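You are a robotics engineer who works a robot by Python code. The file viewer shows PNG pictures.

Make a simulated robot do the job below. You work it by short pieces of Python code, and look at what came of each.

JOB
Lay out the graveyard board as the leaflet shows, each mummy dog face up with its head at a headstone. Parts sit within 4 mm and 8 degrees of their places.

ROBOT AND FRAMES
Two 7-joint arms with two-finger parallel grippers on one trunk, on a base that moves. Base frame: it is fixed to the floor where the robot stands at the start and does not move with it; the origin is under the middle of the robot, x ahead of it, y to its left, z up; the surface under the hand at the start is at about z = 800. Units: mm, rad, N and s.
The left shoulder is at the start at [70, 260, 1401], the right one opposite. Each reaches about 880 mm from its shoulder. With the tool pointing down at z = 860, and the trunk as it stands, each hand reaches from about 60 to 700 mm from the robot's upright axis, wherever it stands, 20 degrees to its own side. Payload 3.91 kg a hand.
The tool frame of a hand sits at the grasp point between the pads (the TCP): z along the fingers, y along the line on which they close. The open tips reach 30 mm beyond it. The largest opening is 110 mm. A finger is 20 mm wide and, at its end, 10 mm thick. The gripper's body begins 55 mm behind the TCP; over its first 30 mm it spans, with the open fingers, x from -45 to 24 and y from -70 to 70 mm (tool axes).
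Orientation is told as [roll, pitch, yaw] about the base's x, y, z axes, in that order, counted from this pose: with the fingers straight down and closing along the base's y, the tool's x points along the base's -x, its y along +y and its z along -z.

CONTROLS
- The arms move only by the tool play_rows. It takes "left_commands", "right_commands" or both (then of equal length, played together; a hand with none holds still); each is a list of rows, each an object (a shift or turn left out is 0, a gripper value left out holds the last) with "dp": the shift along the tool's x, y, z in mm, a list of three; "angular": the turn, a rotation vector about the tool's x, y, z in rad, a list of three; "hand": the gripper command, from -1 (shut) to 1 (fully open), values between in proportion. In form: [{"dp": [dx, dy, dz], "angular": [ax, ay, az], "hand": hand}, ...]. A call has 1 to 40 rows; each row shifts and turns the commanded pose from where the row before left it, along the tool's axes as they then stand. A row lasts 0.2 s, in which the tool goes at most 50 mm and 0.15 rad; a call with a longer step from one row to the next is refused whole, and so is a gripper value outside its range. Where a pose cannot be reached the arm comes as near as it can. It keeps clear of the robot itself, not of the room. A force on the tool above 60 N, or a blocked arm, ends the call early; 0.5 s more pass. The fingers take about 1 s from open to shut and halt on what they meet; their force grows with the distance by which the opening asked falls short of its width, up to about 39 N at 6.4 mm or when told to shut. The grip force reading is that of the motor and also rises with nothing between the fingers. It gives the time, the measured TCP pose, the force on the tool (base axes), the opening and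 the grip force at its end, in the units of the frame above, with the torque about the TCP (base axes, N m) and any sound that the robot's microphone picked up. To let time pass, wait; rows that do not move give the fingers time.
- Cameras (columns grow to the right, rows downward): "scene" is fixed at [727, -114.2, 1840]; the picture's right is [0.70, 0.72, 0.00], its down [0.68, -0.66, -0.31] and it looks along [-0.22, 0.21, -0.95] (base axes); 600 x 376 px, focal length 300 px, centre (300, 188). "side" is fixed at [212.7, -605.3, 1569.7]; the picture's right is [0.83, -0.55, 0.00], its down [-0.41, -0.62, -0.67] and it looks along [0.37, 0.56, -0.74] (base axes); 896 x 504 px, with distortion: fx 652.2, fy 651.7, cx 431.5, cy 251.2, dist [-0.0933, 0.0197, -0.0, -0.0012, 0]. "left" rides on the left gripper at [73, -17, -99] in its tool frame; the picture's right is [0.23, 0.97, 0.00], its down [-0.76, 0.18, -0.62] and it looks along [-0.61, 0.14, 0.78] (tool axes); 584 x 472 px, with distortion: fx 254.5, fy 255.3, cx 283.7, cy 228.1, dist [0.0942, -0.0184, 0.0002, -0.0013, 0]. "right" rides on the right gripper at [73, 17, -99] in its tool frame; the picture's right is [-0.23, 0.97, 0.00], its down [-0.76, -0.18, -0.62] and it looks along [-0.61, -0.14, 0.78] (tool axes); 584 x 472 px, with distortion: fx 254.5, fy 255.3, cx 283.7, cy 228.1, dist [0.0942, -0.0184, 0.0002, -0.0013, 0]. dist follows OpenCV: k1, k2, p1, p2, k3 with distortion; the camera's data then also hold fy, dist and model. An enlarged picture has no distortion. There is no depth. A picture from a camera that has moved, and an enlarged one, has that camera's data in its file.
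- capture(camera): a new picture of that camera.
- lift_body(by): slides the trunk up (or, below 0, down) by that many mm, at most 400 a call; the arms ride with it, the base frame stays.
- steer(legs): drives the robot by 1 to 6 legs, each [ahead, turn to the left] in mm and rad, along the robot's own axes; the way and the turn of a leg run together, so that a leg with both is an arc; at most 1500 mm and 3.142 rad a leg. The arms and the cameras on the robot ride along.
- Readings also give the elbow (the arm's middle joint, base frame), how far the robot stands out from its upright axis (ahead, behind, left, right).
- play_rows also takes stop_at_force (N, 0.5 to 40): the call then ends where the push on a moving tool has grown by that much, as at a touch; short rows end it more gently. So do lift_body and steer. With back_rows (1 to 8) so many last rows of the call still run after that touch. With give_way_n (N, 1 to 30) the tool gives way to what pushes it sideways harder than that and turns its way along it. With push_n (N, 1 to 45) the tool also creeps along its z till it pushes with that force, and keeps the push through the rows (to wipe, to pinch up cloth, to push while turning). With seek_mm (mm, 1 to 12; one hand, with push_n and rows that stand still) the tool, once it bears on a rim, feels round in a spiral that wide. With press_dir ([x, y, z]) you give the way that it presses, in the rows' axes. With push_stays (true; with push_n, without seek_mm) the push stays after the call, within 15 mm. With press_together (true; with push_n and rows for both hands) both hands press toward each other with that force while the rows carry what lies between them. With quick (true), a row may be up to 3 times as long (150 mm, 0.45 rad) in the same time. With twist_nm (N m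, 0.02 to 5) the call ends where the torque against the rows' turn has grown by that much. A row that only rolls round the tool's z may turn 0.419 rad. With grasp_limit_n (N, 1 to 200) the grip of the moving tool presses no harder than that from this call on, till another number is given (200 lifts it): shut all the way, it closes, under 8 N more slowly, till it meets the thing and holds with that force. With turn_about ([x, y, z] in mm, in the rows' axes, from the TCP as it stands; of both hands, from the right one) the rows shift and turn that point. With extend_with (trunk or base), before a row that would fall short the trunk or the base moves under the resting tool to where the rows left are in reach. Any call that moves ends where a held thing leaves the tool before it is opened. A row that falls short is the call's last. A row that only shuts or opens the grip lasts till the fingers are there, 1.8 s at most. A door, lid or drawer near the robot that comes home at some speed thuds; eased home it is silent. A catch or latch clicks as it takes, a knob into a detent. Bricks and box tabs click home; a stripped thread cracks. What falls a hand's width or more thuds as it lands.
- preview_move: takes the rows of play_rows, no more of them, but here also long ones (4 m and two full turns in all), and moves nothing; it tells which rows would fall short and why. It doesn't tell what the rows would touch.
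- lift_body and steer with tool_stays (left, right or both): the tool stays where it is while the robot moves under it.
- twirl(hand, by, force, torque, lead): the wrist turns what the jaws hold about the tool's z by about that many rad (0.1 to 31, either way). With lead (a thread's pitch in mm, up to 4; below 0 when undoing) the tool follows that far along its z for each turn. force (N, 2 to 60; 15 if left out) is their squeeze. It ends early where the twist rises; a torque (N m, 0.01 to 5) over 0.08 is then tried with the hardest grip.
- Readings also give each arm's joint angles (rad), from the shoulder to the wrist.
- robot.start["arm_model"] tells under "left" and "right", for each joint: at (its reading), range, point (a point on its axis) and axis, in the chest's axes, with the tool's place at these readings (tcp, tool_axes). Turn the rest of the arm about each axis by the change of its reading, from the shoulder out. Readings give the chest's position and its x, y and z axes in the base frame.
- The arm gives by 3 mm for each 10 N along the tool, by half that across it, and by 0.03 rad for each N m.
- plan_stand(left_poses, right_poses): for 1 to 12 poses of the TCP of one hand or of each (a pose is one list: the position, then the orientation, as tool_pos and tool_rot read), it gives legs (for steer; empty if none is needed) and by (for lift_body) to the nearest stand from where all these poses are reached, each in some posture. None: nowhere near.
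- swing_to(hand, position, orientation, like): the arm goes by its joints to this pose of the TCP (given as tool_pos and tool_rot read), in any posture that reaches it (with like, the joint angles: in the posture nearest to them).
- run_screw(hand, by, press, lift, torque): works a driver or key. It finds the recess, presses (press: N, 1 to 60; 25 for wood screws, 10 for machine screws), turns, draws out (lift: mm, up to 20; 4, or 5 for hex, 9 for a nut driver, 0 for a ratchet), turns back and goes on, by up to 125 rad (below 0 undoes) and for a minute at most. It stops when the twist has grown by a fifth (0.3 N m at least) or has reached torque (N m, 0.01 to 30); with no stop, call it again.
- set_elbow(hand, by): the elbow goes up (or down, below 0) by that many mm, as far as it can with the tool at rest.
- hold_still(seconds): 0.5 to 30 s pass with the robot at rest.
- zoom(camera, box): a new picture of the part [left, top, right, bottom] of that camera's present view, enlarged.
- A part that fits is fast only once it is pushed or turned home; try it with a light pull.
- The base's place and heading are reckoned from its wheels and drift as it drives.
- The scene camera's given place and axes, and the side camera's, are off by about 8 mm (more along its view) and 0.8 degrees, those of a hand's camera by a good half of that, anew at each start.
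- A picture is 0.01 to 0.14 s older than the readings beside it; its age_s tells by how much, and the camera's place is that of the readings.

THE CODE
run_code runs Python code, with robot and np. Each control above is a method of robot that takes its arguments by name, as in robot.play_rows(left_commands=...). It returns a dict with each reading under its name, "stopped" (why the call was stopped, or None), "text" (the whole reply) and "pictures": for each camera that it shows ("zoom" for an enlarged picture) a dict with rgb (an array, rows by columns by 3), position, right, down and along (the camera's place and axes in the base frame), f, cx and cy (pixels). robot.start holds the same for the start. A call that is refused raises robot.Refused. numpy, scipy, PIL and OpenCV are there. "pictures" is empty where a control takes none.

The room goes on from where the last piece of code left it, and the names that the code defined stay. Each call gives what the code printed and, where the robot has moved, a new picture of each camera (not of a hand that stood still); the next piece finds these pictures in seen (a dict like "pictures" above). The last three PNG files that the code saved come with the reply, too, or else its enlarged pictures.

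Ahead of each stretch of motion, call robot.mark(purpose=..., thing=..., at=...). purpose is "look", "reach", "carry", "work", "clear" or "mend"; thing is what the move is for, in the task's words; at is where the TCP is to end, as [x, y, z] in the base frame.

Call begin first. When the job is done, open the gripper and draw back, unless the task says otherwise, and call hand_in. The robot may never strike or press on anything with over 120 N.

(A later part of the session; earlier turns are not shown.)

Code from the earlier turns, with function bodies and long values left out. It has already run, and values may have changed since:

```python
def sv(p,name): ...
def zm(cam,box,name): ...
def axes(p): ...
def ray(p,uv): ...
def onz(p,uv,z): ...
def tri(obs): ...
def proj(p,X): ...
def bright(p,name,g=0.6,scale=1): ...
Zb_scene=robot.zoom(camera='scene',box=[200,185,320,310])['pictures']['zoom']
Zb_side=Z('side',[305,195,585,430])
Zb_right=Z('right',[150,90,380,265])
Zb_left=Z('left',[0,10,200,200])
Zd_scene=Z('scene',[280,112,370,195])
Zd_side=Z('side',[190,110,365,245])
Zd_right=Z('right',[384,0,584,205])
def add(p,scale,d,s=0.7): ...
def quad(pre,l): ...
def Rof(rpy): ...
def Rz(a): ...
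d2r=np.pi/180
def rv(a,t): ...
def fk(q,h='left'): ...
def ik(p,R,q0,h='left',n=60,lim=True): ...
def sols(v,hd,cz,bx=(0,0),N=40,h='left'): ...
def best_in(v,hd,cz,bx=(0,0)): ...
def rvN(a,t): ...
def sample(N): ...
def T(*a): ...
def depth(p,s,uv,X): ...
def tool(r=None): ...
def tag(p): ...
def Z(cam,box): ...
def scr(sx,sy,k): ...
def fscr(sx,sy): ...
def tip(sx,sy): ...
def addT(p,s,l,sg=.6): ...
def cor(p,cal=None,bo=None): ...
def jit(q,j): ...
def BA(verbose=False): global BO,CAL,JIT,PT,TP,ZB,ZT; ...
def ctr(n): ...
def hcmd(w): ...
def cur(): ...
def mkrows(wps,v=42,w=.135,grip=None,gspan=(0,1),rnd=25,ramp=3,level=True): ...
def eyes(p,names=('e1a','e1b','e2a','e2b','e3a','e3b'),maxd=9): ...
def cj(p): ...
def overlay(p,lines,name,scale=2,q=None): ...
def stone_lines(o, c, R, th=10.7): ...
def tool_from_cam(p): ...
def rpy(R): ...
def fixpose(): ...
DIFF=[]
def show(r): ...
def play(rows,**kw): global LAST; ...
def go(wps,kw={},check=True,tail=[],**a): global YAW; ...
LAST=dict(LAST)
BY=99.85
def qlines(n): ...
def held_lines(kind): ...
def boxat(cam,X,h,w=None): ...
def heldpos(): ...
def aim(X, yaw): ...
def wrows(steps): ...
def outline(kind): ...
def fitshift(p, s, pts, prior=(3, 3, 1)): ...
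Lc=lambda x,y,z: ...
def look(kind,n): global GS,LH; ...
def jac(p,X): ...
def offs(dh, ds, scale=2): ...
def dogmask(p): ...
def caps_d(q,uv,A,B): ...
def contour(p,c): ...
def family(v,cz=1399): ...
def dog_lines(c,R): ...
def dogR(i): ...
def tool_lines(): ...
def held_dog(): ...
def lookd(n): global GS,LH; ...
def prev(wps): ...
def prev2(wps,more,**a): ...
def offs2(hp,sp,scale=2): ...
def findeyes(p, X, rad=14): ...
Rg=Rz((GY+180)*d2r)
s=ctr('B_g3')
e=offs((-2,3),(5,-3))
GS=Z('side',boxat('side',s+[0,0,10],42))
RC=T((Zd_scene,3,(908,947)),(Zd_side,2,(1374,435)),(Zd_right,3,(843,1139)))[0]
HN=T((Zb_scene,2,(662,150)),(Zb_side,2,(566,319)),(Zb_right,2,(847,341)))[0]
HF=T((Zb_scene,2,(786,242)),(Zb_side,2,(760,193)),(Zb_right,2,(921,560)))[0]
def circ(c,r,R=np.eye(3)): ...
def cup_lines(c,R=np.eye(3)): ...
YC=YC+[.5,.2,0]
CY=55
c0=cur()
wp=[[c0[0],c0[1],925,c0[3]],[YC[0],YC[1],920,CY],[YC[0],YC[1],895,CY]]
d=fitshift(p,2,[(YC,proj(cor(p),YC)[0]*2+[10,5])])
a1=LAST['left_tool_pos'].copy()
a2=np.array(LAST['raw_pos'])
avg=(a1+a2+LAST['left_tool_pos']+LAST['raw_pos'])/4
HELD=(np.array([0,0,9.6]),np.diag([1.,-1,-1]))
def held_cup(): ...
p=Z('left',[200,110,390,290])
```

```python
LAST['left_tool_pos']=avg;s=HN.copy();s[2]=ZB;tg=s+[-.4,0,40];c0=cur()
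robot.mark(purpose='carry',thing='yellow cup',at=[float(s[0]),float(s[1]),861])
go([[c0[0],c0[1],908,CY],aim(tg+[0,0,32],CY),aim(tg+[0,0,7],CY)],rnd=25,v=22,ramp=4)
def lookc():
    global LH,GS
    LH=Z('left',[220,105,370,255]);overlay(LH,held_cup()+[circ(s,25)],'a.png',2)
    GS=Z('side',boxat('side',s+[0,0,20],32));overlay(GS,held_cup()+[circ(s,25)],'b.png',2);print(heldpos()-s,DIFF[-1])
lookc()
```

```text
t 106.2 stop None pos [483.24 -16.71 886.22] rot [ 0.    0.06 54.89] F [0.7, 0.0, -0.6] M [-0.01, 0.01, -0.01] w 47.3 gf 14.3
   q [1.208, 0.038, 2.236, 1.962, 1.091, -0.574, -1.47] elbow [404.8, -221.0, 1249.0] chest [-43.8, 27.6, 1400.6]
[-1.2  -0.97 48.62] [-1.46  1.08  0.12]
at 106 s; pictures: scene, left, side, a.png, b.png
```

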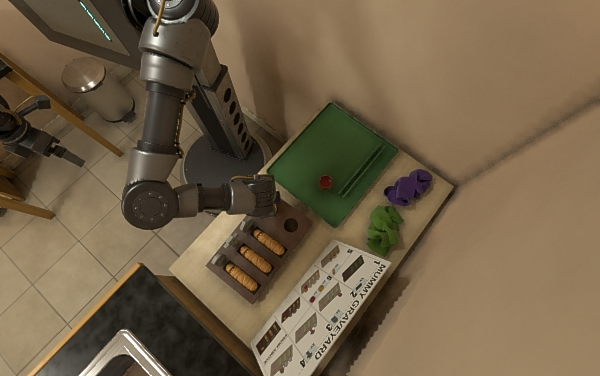

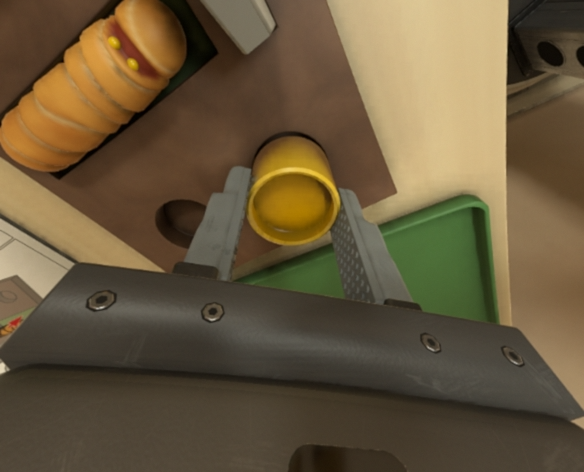

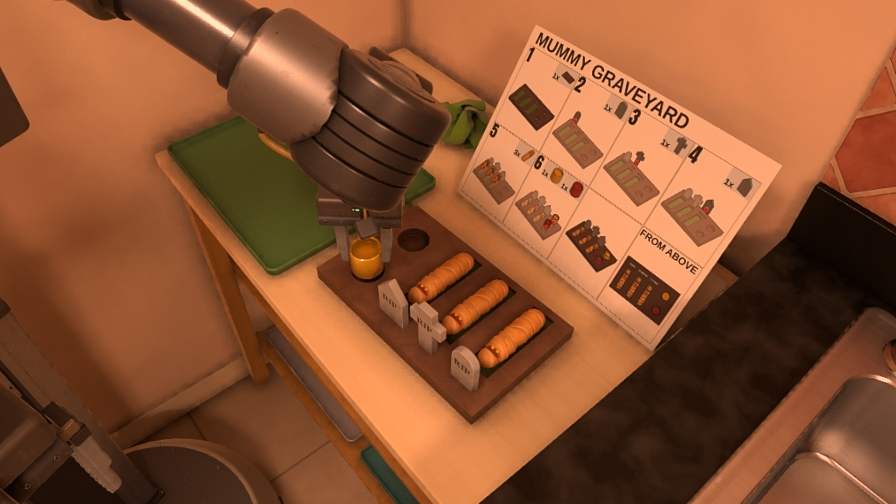

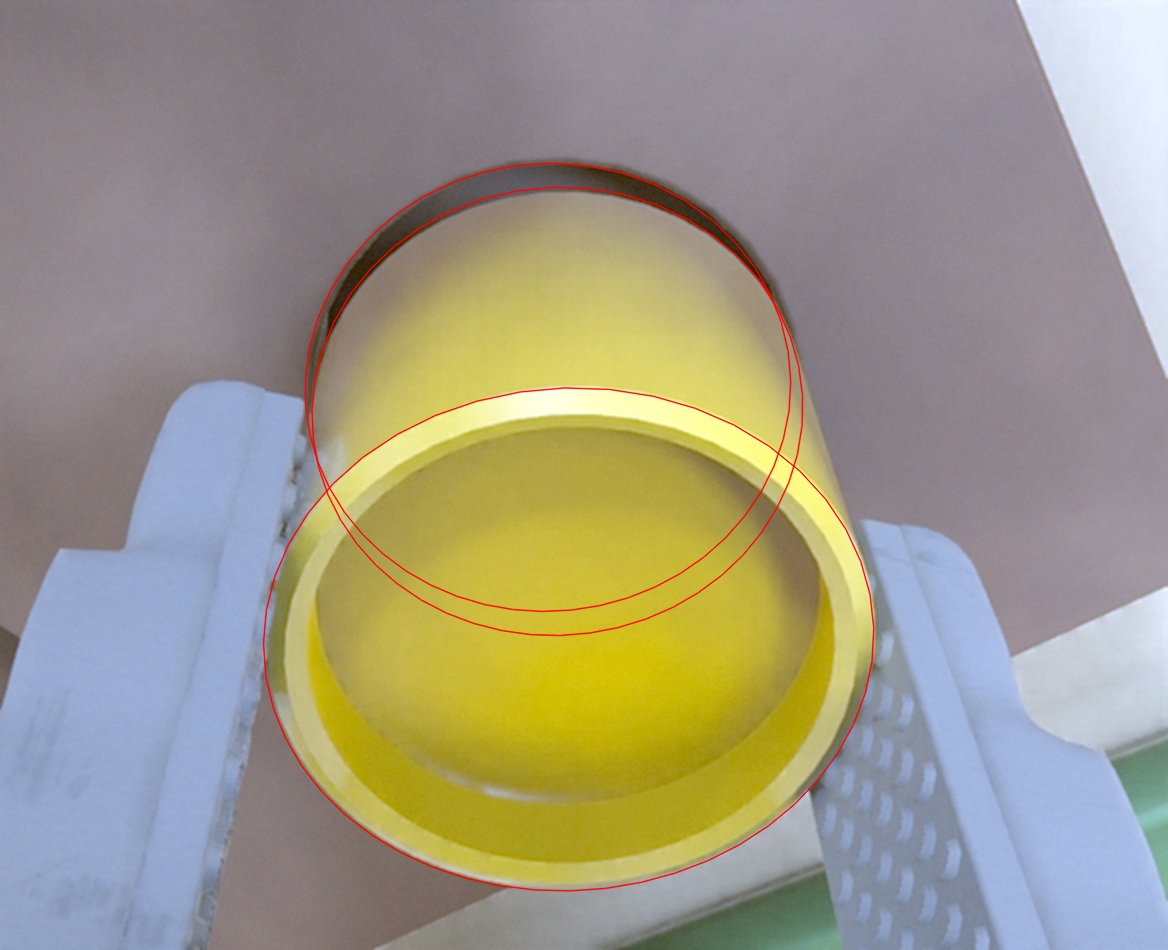

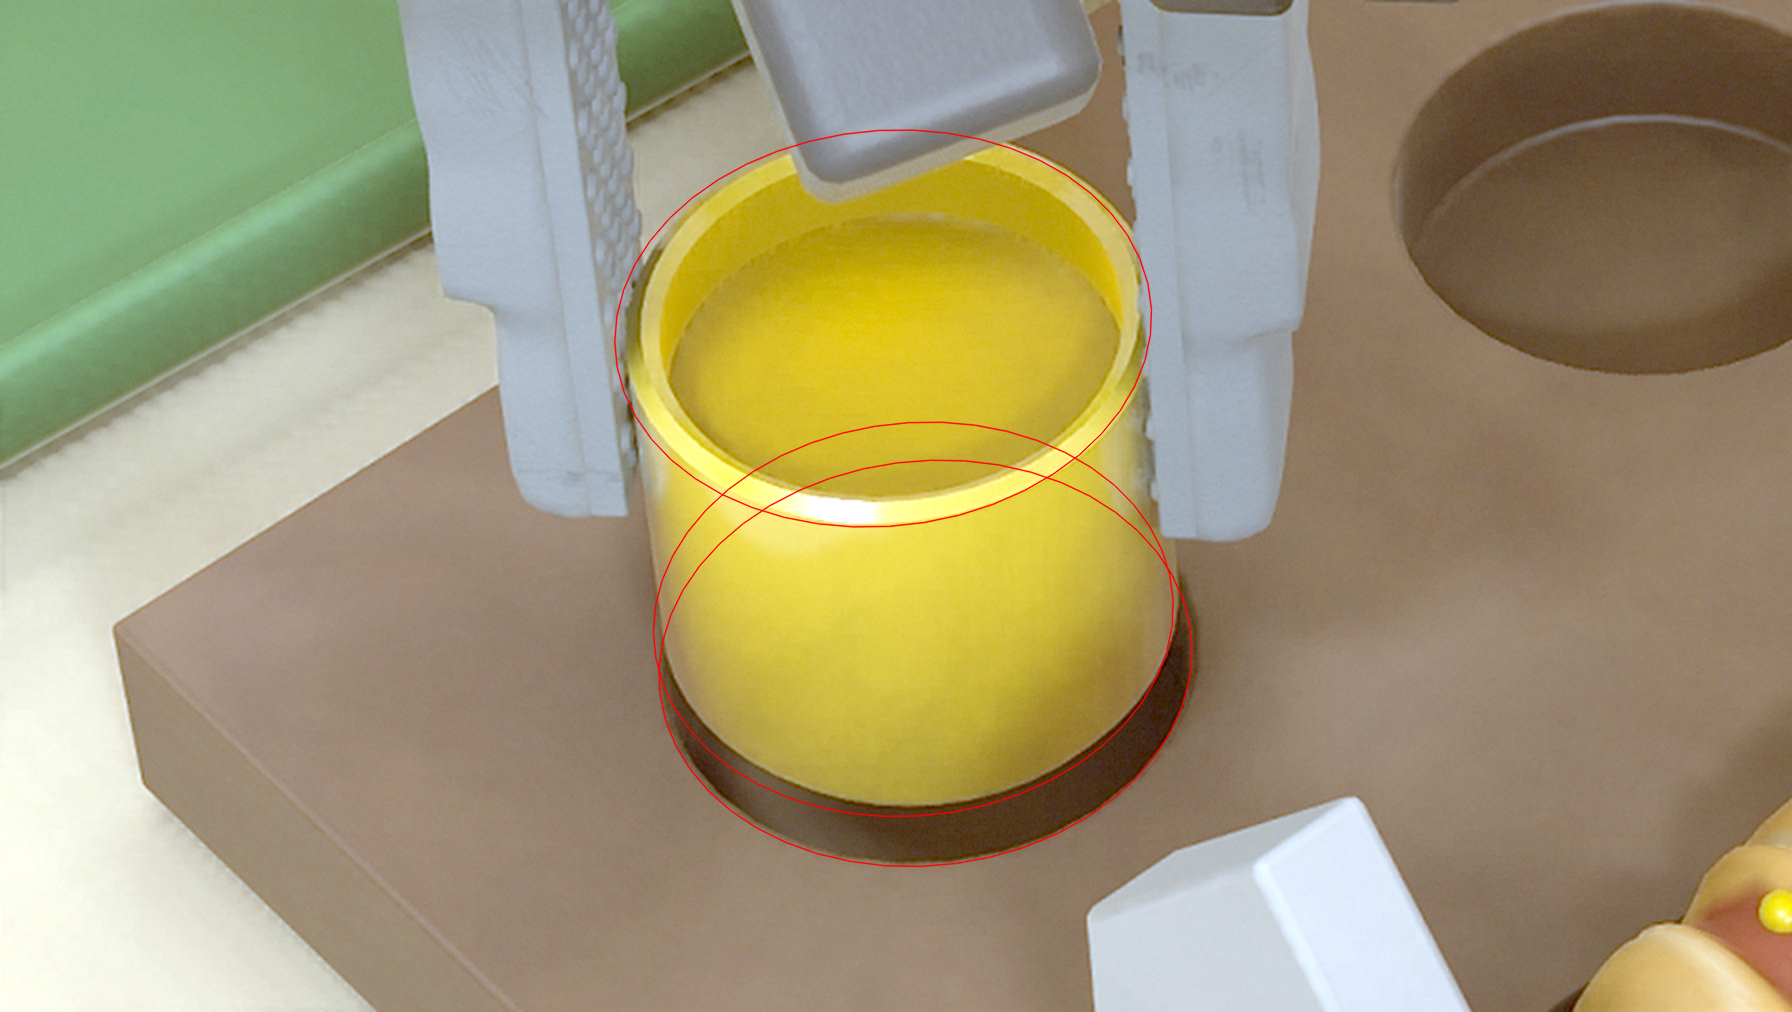

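```python
e=offs((-5,0),(1,2))
play(wrows([[-e[0],-e[1],-2.5]]+[[0,0,-3.7]]*5+[[0,0,-2]]*3),stop_at_force=3);print(heldpos()-s)
GS=Z('side',boxat('side',s+[0,0,20],40));overlay(GS,cup_lines(s+[0,0,23.5])[:1]+[circ(s,25),qlines('s3')],'b.png',1)
```

```text
delta [ 0.22  0.07 -0.45] res [ 0.81 -0.16  0.4  -0.16  0.14  0.05 -0.3 ] offset [-0.98 -0.89 48.17]
t 108.3 stop stopped in row 8 (left hand): the force on the tool changed by as much as was asked; the commanded pose now lies on the row's line, as far along as the tool got pos [483.92 -14.39 862.96] rot [ 0.03 -0.04 54.8 ] F [-0.3, -0.2, 0.1] M [0.02, -0.01, 0.02] w 47.3 gf 14.8
   q [1.124, 0.005, 2.201, 1.881, 1.101, -0.609, -1.372] elbow [388.0, -212.9, 1217.1] chest [-44.1, 27.6, 1400.7]
    stopped in row 8 (left hand) the force on the tool changed by as much as was asked; the commanded pose now lies on the row's line, as far along as the tool got
[-0.52  1.37 25.35]
at 108 s; pictures: scene, left, side, b.png
```

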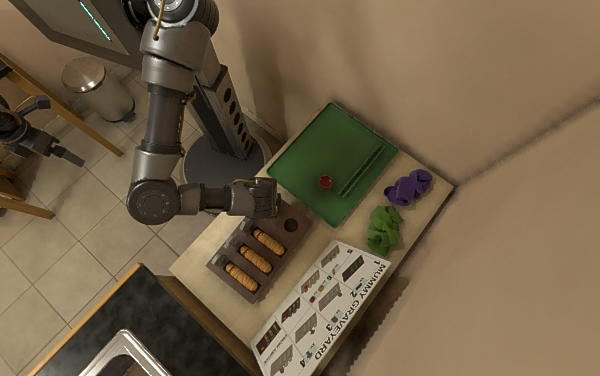

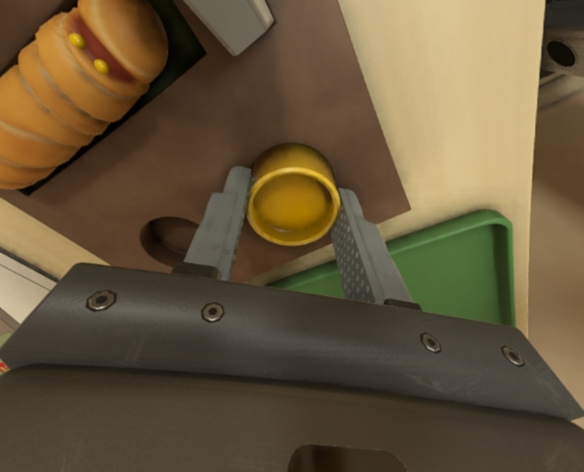

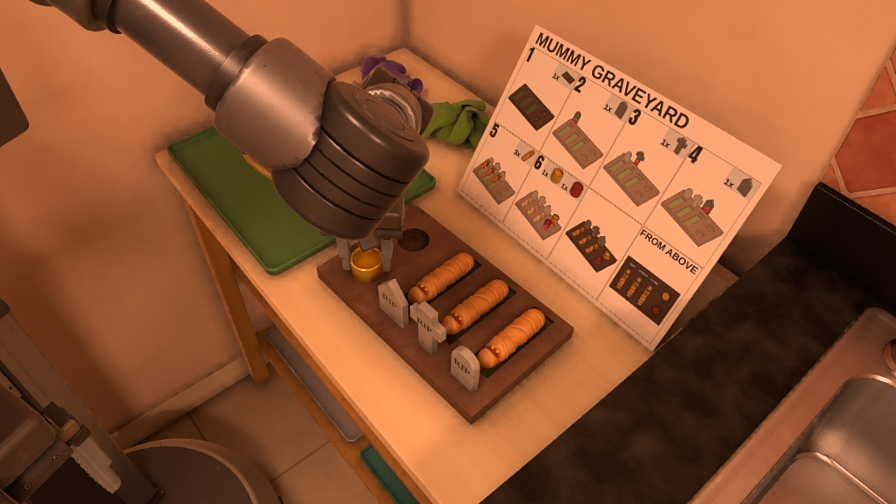

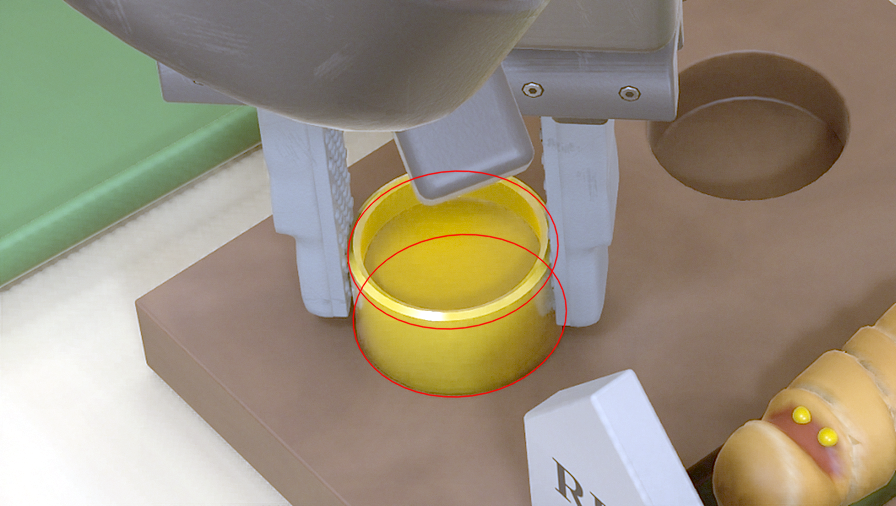

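```python
RC=RC+[.2,.1,0];c0=cur();CY=55
wp=[[c0[0],c0[1],915,c0[3]],[RC[0],RC[1],912,CY],[RC[0],RC[1],892,CY]]
if prev2(wp,[[RC[0],RC[1],858,CY],[RC[0],RC[1],905,CY],[HF[0],HF[1],905,CY],[HF[0],HF[1],858,CY]],rnd=25,v=30):
    robot.mark(purpose='clear',thing='yellow cup',at=[float(c0[0]),float(c0[1]),915])
    play([{'hand':hcmd(68)}])
    robot.mark(purpose='reach',thing='red cup',at=[float(RC[0]),float(RC[1]),858])
    go(wp,rnd=25,v=30)
    p=Z('left',[200,50,400,230]);overlay(p,cup_lines(RC),'a.png')
    g=Z('side',boxat('side',s+[0,0,20],40));overlay(g,cup_lines(s+[0,0,23.5])[:1]+[circ(s,25),qlines('s3')],'b.png',1);print(DIFF[-1])
```

```text
16 every row is in reach
t 109.1 stop None pos [484.02 -14.48 862.77] rot [ 0.03 -0.05 54.8 ] F [0.2, 0.3, 0.0] M [0.02, 0.02, 0.02] w 68.0 gf 0.0
   q [1.124, 0.005, 2.201, 1.881, 1.1, -0.609, -1.37] elbow [388.0, -212.9, 1217.1] chest [-44.0, 27.6, 1400.8]
    left_mean force [0.04, -0.18, 0.32]
    right_mean force [-0.19, 0.32, -0.43]
t 111.9 stop None pos [547.56 189.35 894.21] rot [ 0.15  0.03 54.82] F [0.2, 0.1, -0.9] M [0.0, 0.01, -0.02] w 68.0 gf 0.0
   q [1.023, 0.634, 2.321, 1.756, 1.255, -0.497, -1.963] elbow [540.2, -33.6, 1228.3] chest [-43.9, 27.4, 1400.8]
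[ 0.54  1.04 -0.39]
at 112 s; pictures: scene, left, side, a.png, b.png
```

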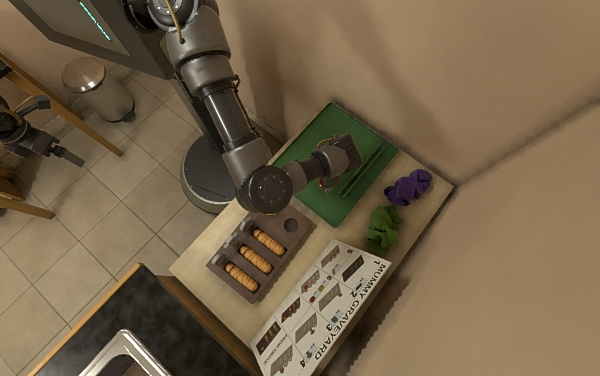

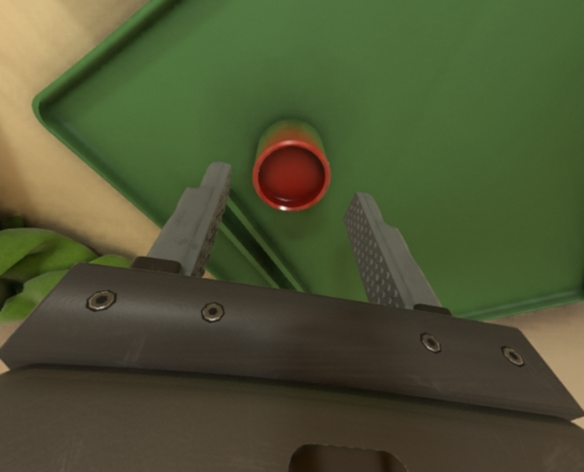

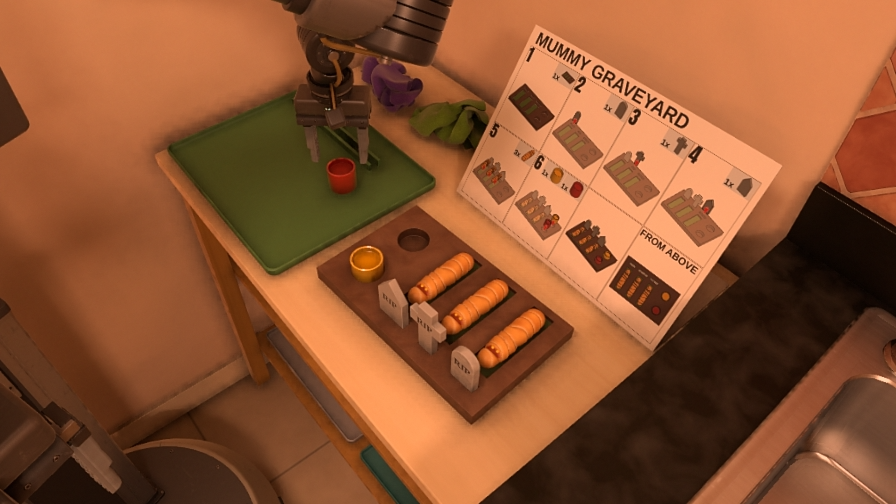

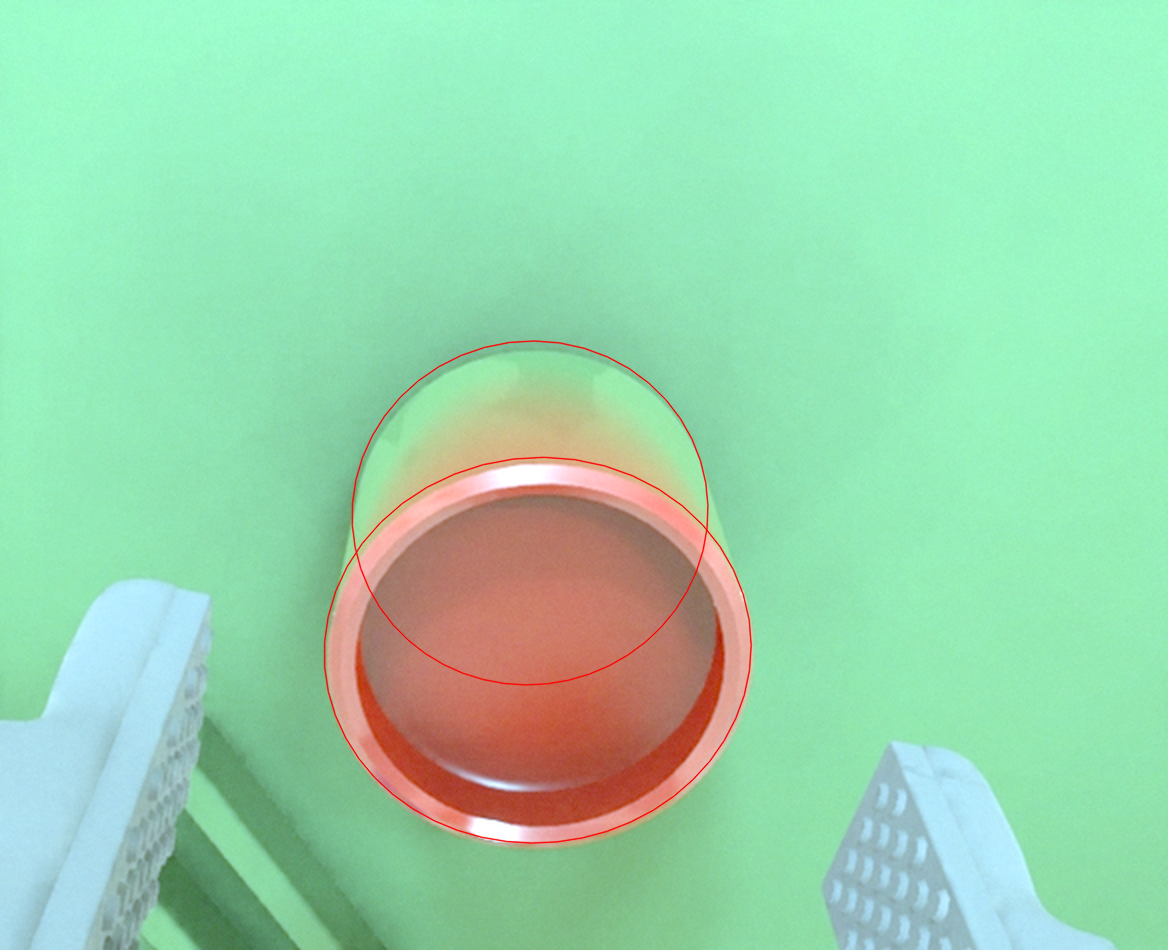

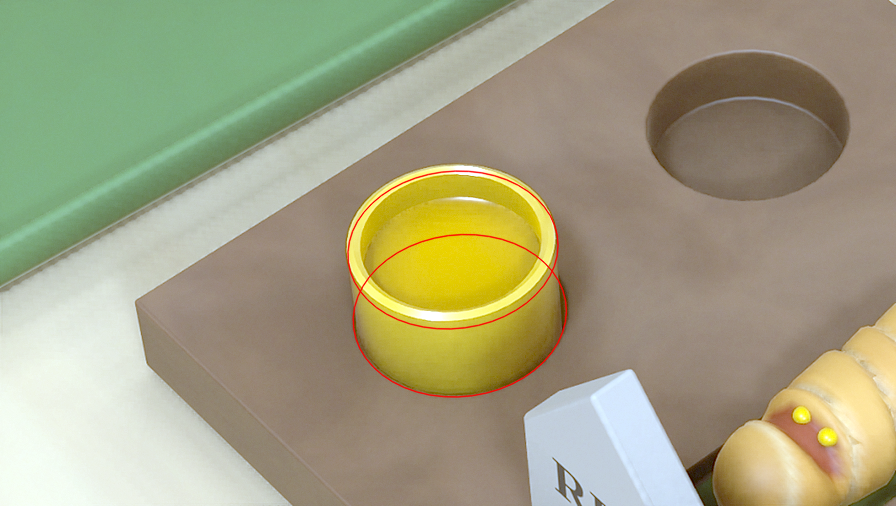

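```python
d=fitshift(p,2,[(RC,proj(cor(p),RC)[0]*2+[1,3])])
go([[RC[0]+d[0],RC[1]+d[1],858.5,CY]],v=15,rnd=8)
a1=LAST['left_tool_pos'].copy();a2=np.array(LAST['raw_pos'])
play([{'hand':-1}],grasp_limit_n=15)
avg=(a1+a2+LAST['left_tool_pos']+LAST['raw_pos'])/4;print(avg)
p=Z('left',[200,110,390,290]);overlay(p,held_cup(),'a.png')
```

```text
shift [0.03 0.38 0.02] res 0.02318873780723152
t 113.2 stop None pos [548.63 190.82 856.54] rot [ 0.11  0.07 54.77] F [0.4, -0.5, 0.3] M [0.0, -0.02, 0.04] w 68.0 gf 0.1
   q [0.949, 0.611, 2.396, 1.641, 1.171, -0.525, -1.843] elbow [528.0, -29.1, 1207.2] chest [-43.8, 27.8, 1400.8]
t 114.8 stop None pos [548.27 189.81 855.24] rot [ 0.17  0.09 55.31] F [0.0, 0.7, 1.3] M [0.0, -0.04, 0.02] w 47.2 gf 14.7
   q [0.949, 0.609, 2.396, 1.642, 1.171, -0.524, -1.834] elbow [528.0, -29.1, 1207.2] chest [-43.6, 27.7, 1400.8]
    left_mean force [0.07, 0.0, 0.06]
    right_mean force [0.07, -0.23, -0.02]
[548.32 190.46 855.99]
at 115 s; pictures: scene, left, side, a.png
```

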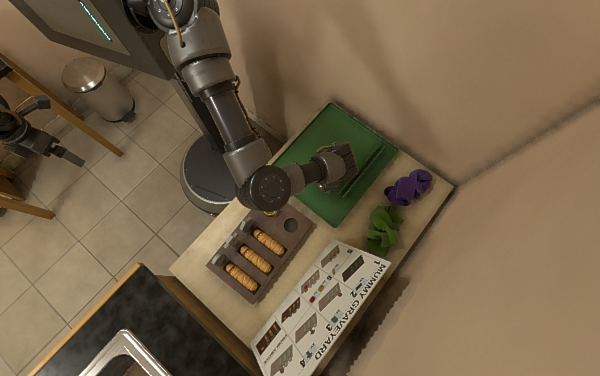

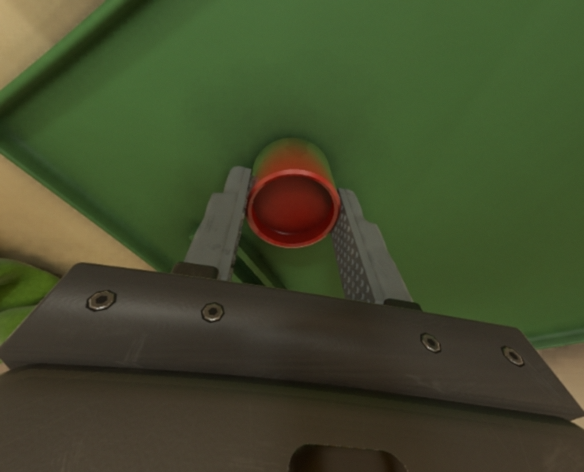

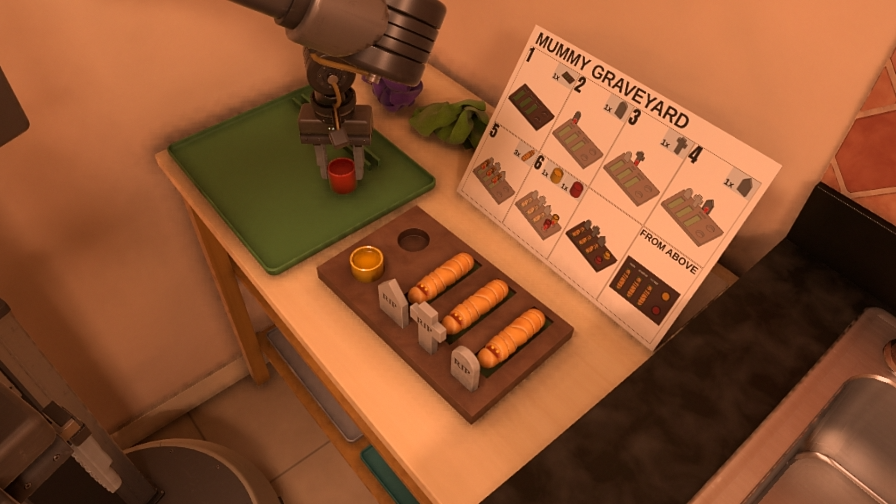

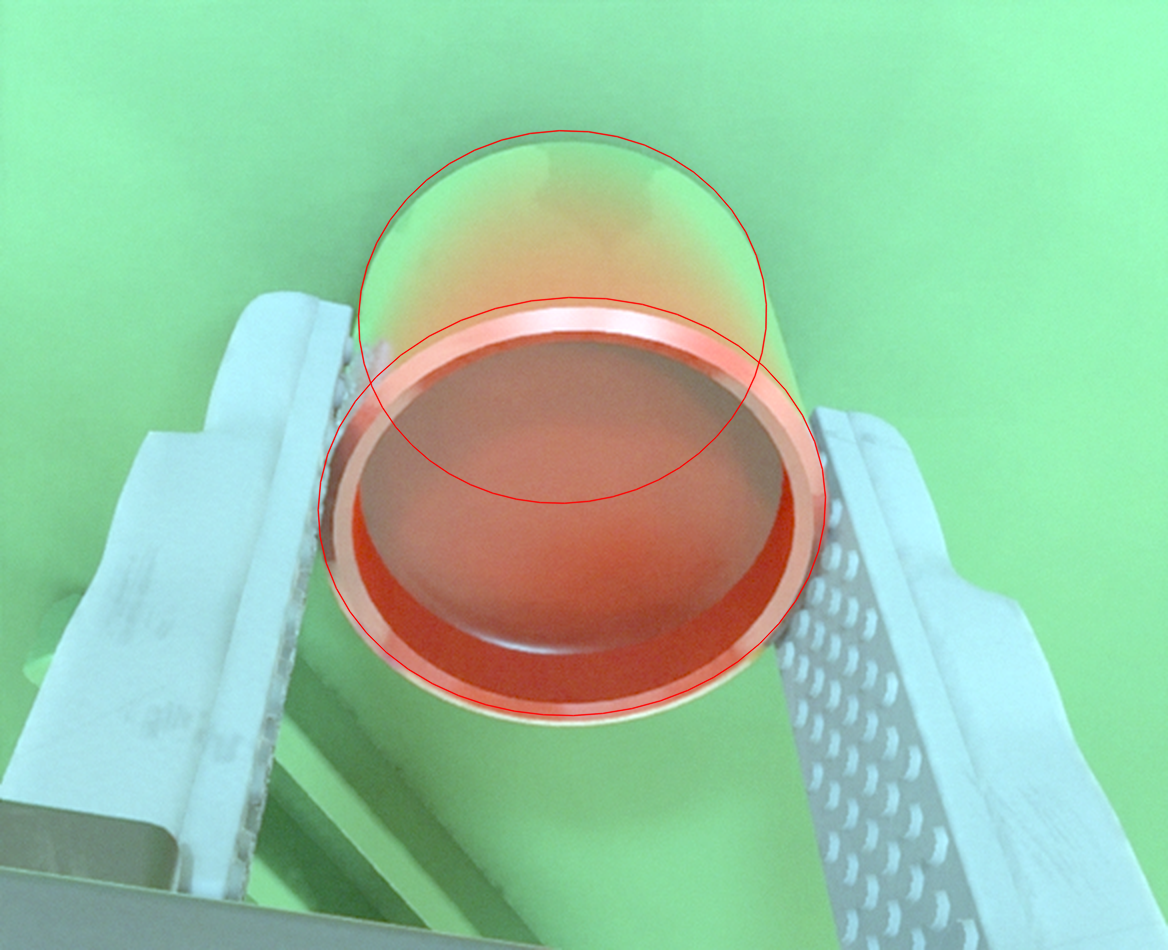

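```python
HELD=(np.array([-0.55,0.05,8.6]),np.diag([1.,-1,-1]))
LAST['left_tool_pos']=np.array([547.6,189.8,856.8]);LAST['left_tool_rot']=np.array([.12,.06,55])*d2r
s=HF.copy();s[2]=ZB;tg=s+[-.2,0.1,40];c0=cur()
robot.mark(purpose='carry',thing='red cup',at=[float(s[0]),float(s[1]),861])
go([[c0[0],c0[1],908,CY],aim(tg+[0,0,32],CY),aim(tg+[0,0,7],CY)],rnd=25,v=22,ramp=4)
lookc()
```

```text
t 118.4 stop None pos [572.1   -0.05 883.73] rot [-0.18  0.09 55.27] F [0.6, -0.5, -1.0] M [-0.01, 0.0, 0.01] w 47.0 gf 14.4
   q [1.253, 0.251, 2.238, 1.714, 1.03, -0.387, -1.443] elbow [472.5, -173.5, 1270.2] chest [-43.7, 27.5, 1400.8]
[-0.61  0.99 47.12] [-1.51  0.19 -0.57]
at 118 s; pictures: scene, left, side, a.png, b.png
```

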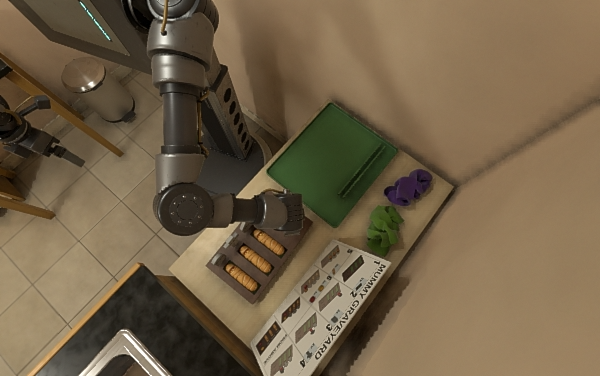

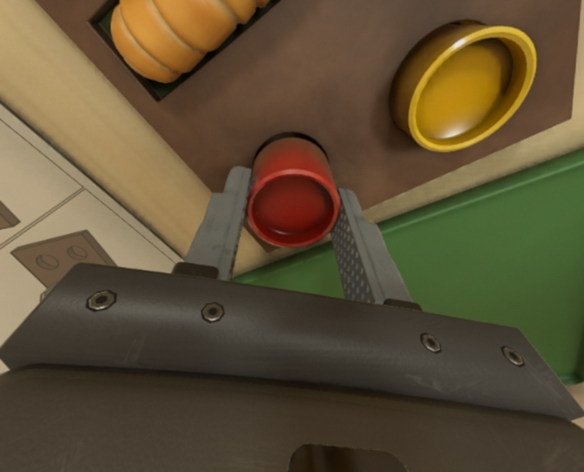

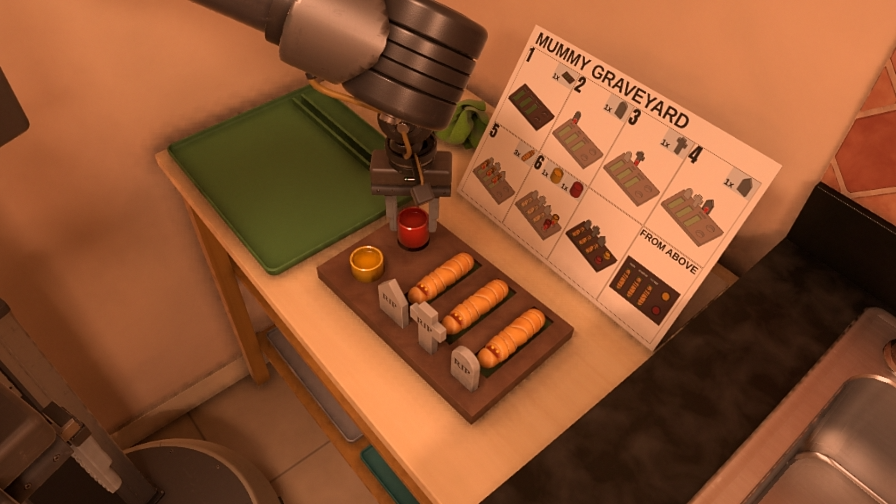

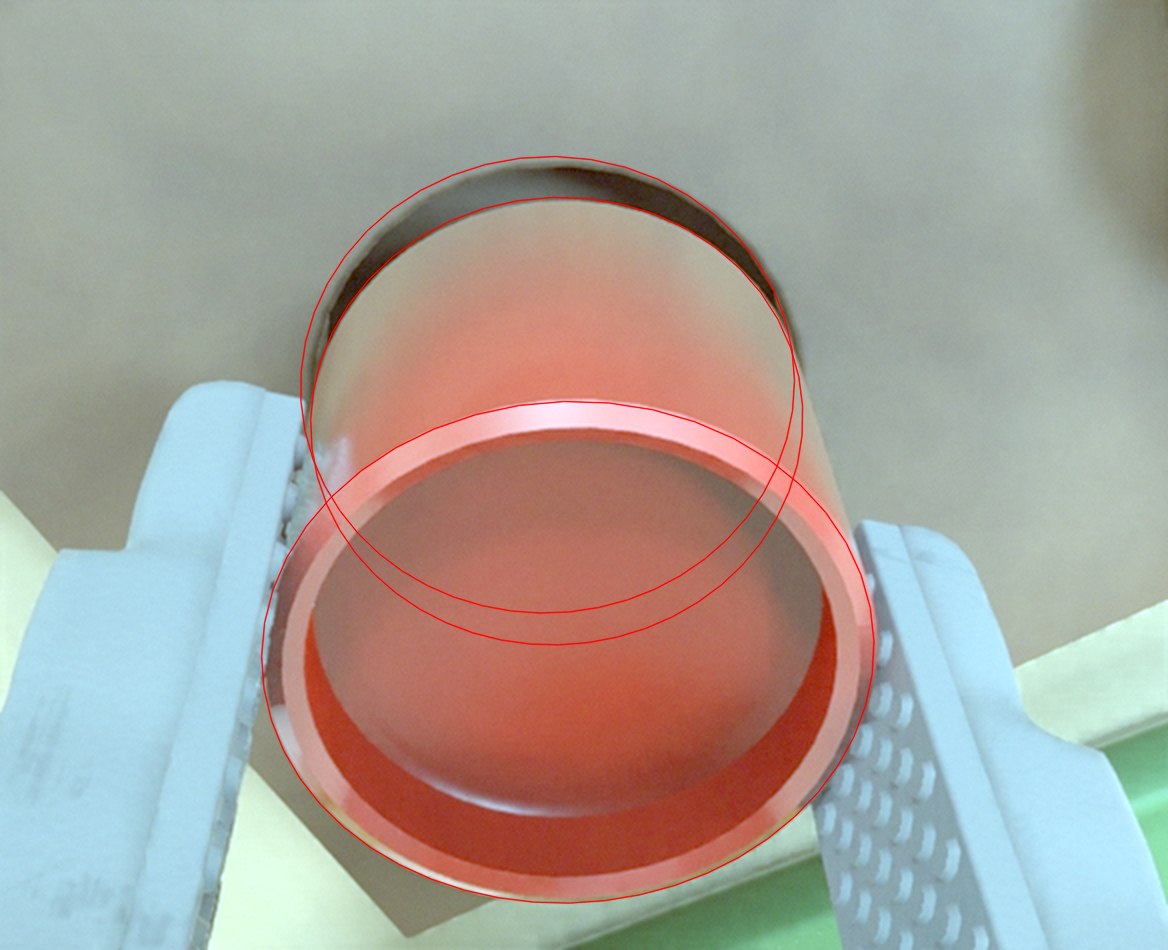

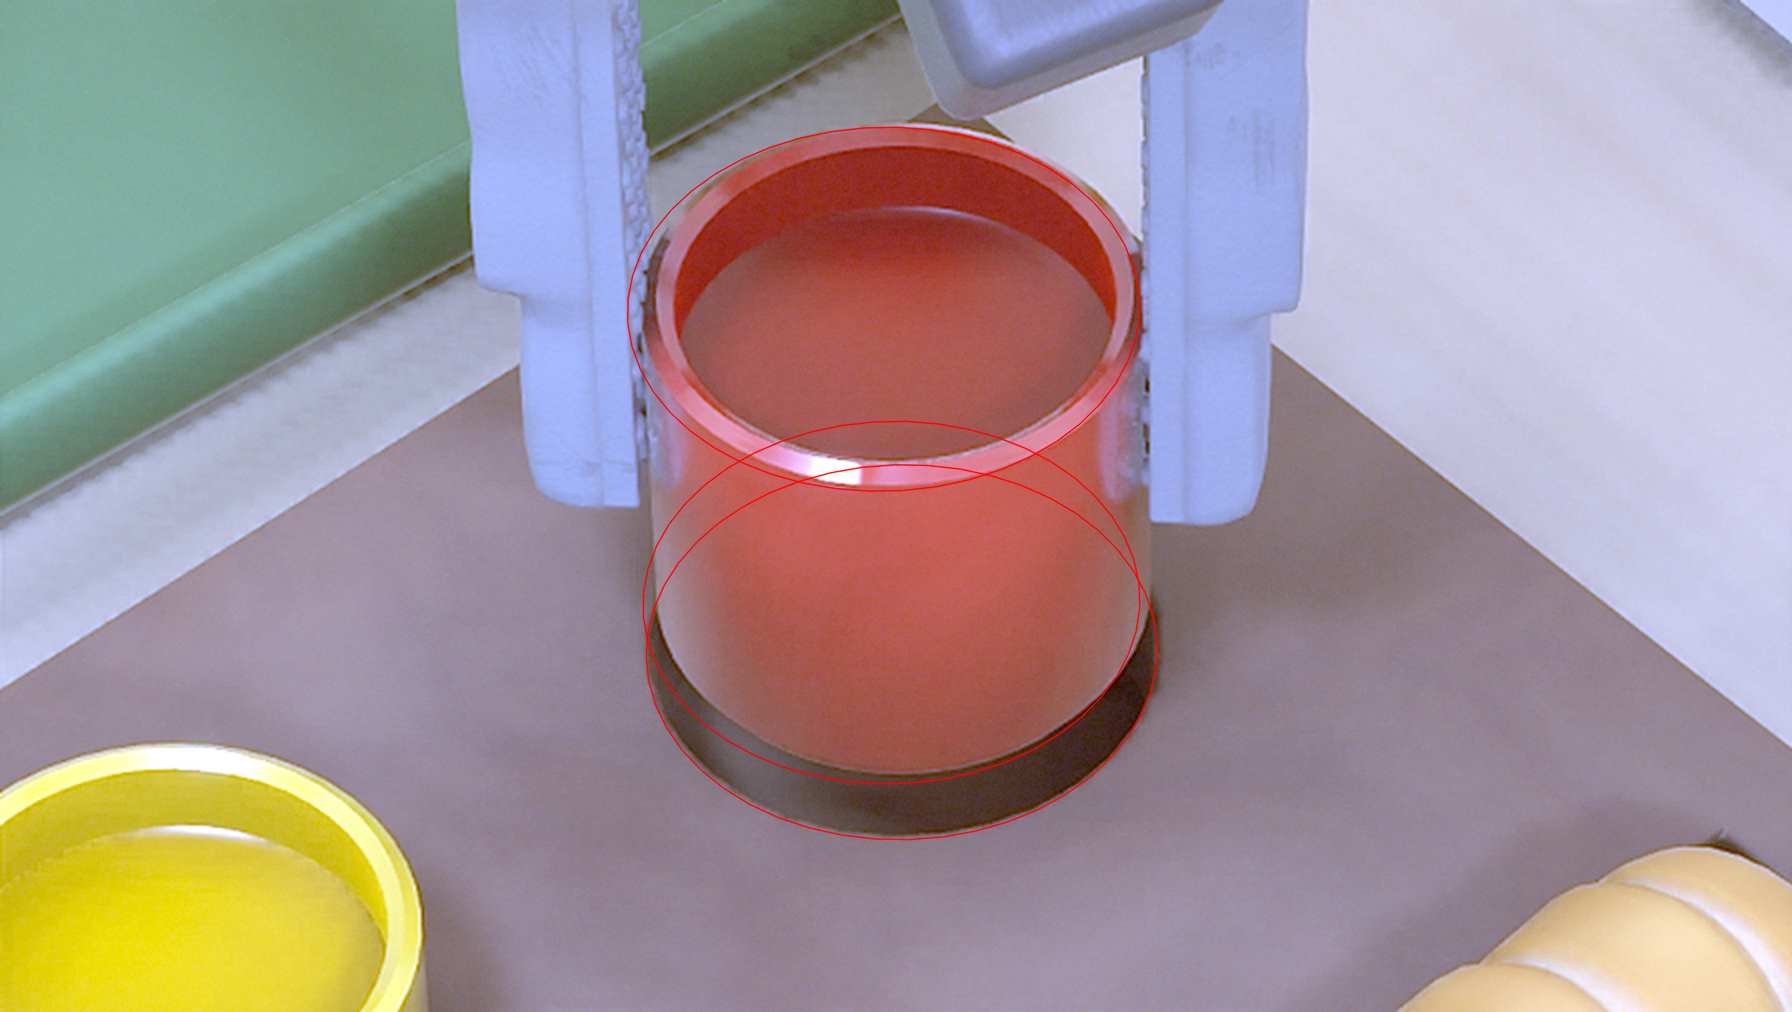

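```python
e=offs((-6,-7),(8,-2))
play(wrows([[-e[0],-e[1],-2.5]]+[[0,0,-3.7]]*5+[[0,0,-2]]*3),stop_at_force=3);print(heldpos()-s)
GS=Z('side',boxat('side',s+[0,0,20],40));overlay(GS,cup_lines(s+[0,0,24.5])[:1]+[circ(s,25),qlines('g3')],'b.png',1)
```

```text
delta [ 0.27 -1.08  0.96] res [-0.02  0.78 -0.02  0.45  0.18 -0.72  0.64] offset [-0.34 -0.09 48.08]
t 120.7 stop stopped in row 9 (left hand): the force on the tool changed by as much as was asked; the commanded pose now lies on the row's line, as far along as the tool got pos [573.22   1.01 859.68] rot [-0.12  0.14 55.24] F [-0.5, -0.7, -1.5] M [0.0, -0.02, 0.04] w 47.0 gf 14.4
   q [1.171, 0.229, 2.218, 1.63, 1.042, -0.424, -1.354] elbow [460.0, -170.0, 1239.1] chest [-42.3, 27.1, 1400.4]
    stopped in row 9 (left hand) the force on the tool changed by as much as was asked; the commanded pose now lies on the row's line, as far along as the tool got
[ 0.5   2.05 23.07]
at 121 s; pictures: scene, left, side, b.png
```

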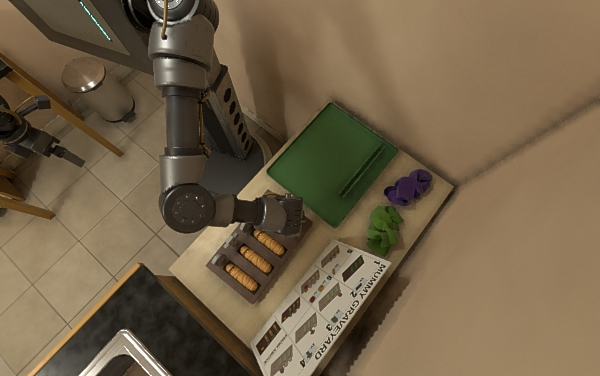

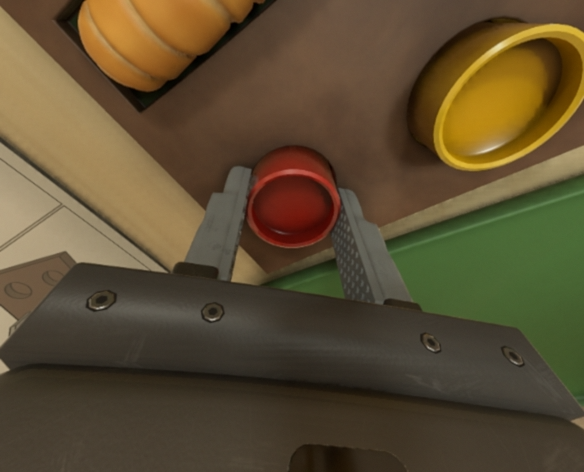

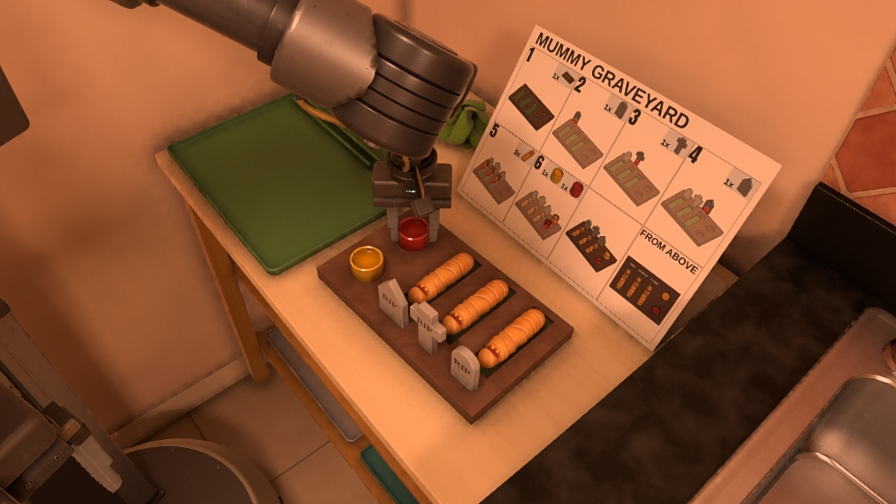

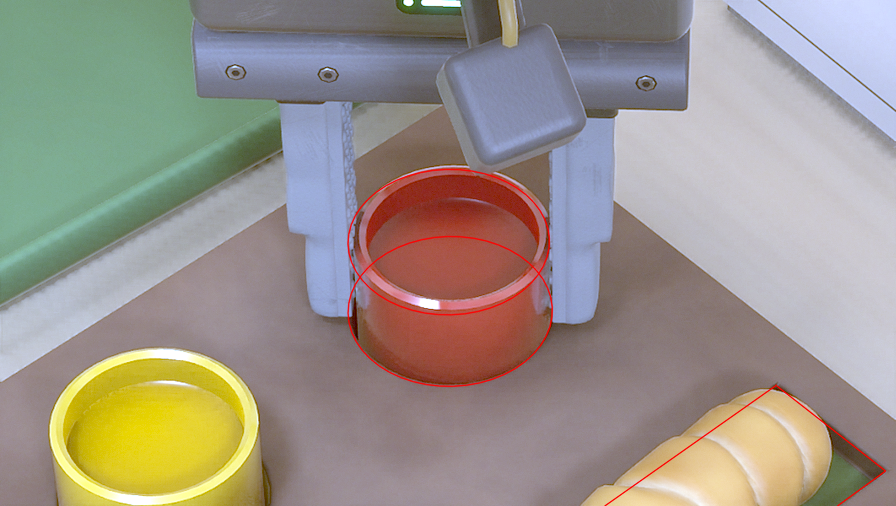

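```python
c0=cur()
robot.mark(purpose='clear',thing='red cup',at=[560,230,1060])
play([{'hand':hcmd(70)}])
go([[c0[0],c0[1],950,c0[3]],[560,230,1060,c0[3]+10]],rnd=40,v=36,grip=110,gspan=(.25,1))
Rb=Rz(BY*d2r);Ls=[]
for n,k in [('s1','round'),('s2','cross'),('s3','point')]: Ls+=stone_lines(outline(k),ctr('B_'+n)+[0,0,-16],Rb)
for n in ['g1','g2','g3']: Ls+=dog_lines(ctr('B_'+n)+[0,0,6.5],Rg)+[qlines(n)]
for h in (HN,HF): Ls+=[circ(np.r_[h[:2],ZB+24.5],24.2)]
Ls+=[qlines('')]
F1=Z('scene',[200,185,320,310]);overlay(F1,Ls,'a.png',3)
F2=Z('side',[305,195,585,430]);overlay(F2,Ls,'b.png',2)
```

```text
t 121.5 stop None pos [571.86   1.75 861.54] rot [-0.17  0.08 55.23] F [0.0, -0.2, 0.4] M [0.0, -0.01, 0.03] w 70.1 gf 0.1
   q [1.169, 0.229, 2.22, 1.63, 1.042, -0.426, -1.354] elbow [460.8, -170.9, 1241.5] chest [-43.3, 27.2, 1401.3]
    left_mean force [-0.21, -0.1, -0.24]
    right_mean force [-0.01, -0.03, -0.01]
t 124.3 stop None pos [ 561.33  228.43 1058.86] rot [-0.15 -0.08 64.91] F [-0.1, 0.4, 0.1] M [0.0, 0.01, -0.01] w 110.0 gf 0.0
   q [1.656, 0.887, 1.878, 2.053, 1.213, -0.126, -2.22] elbow [594.4, 16.5, 1412.0] chest [-43.1, 27.7, 1401.8]
at 124 s; pictures: scene, left, side, a.png, b.png
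```

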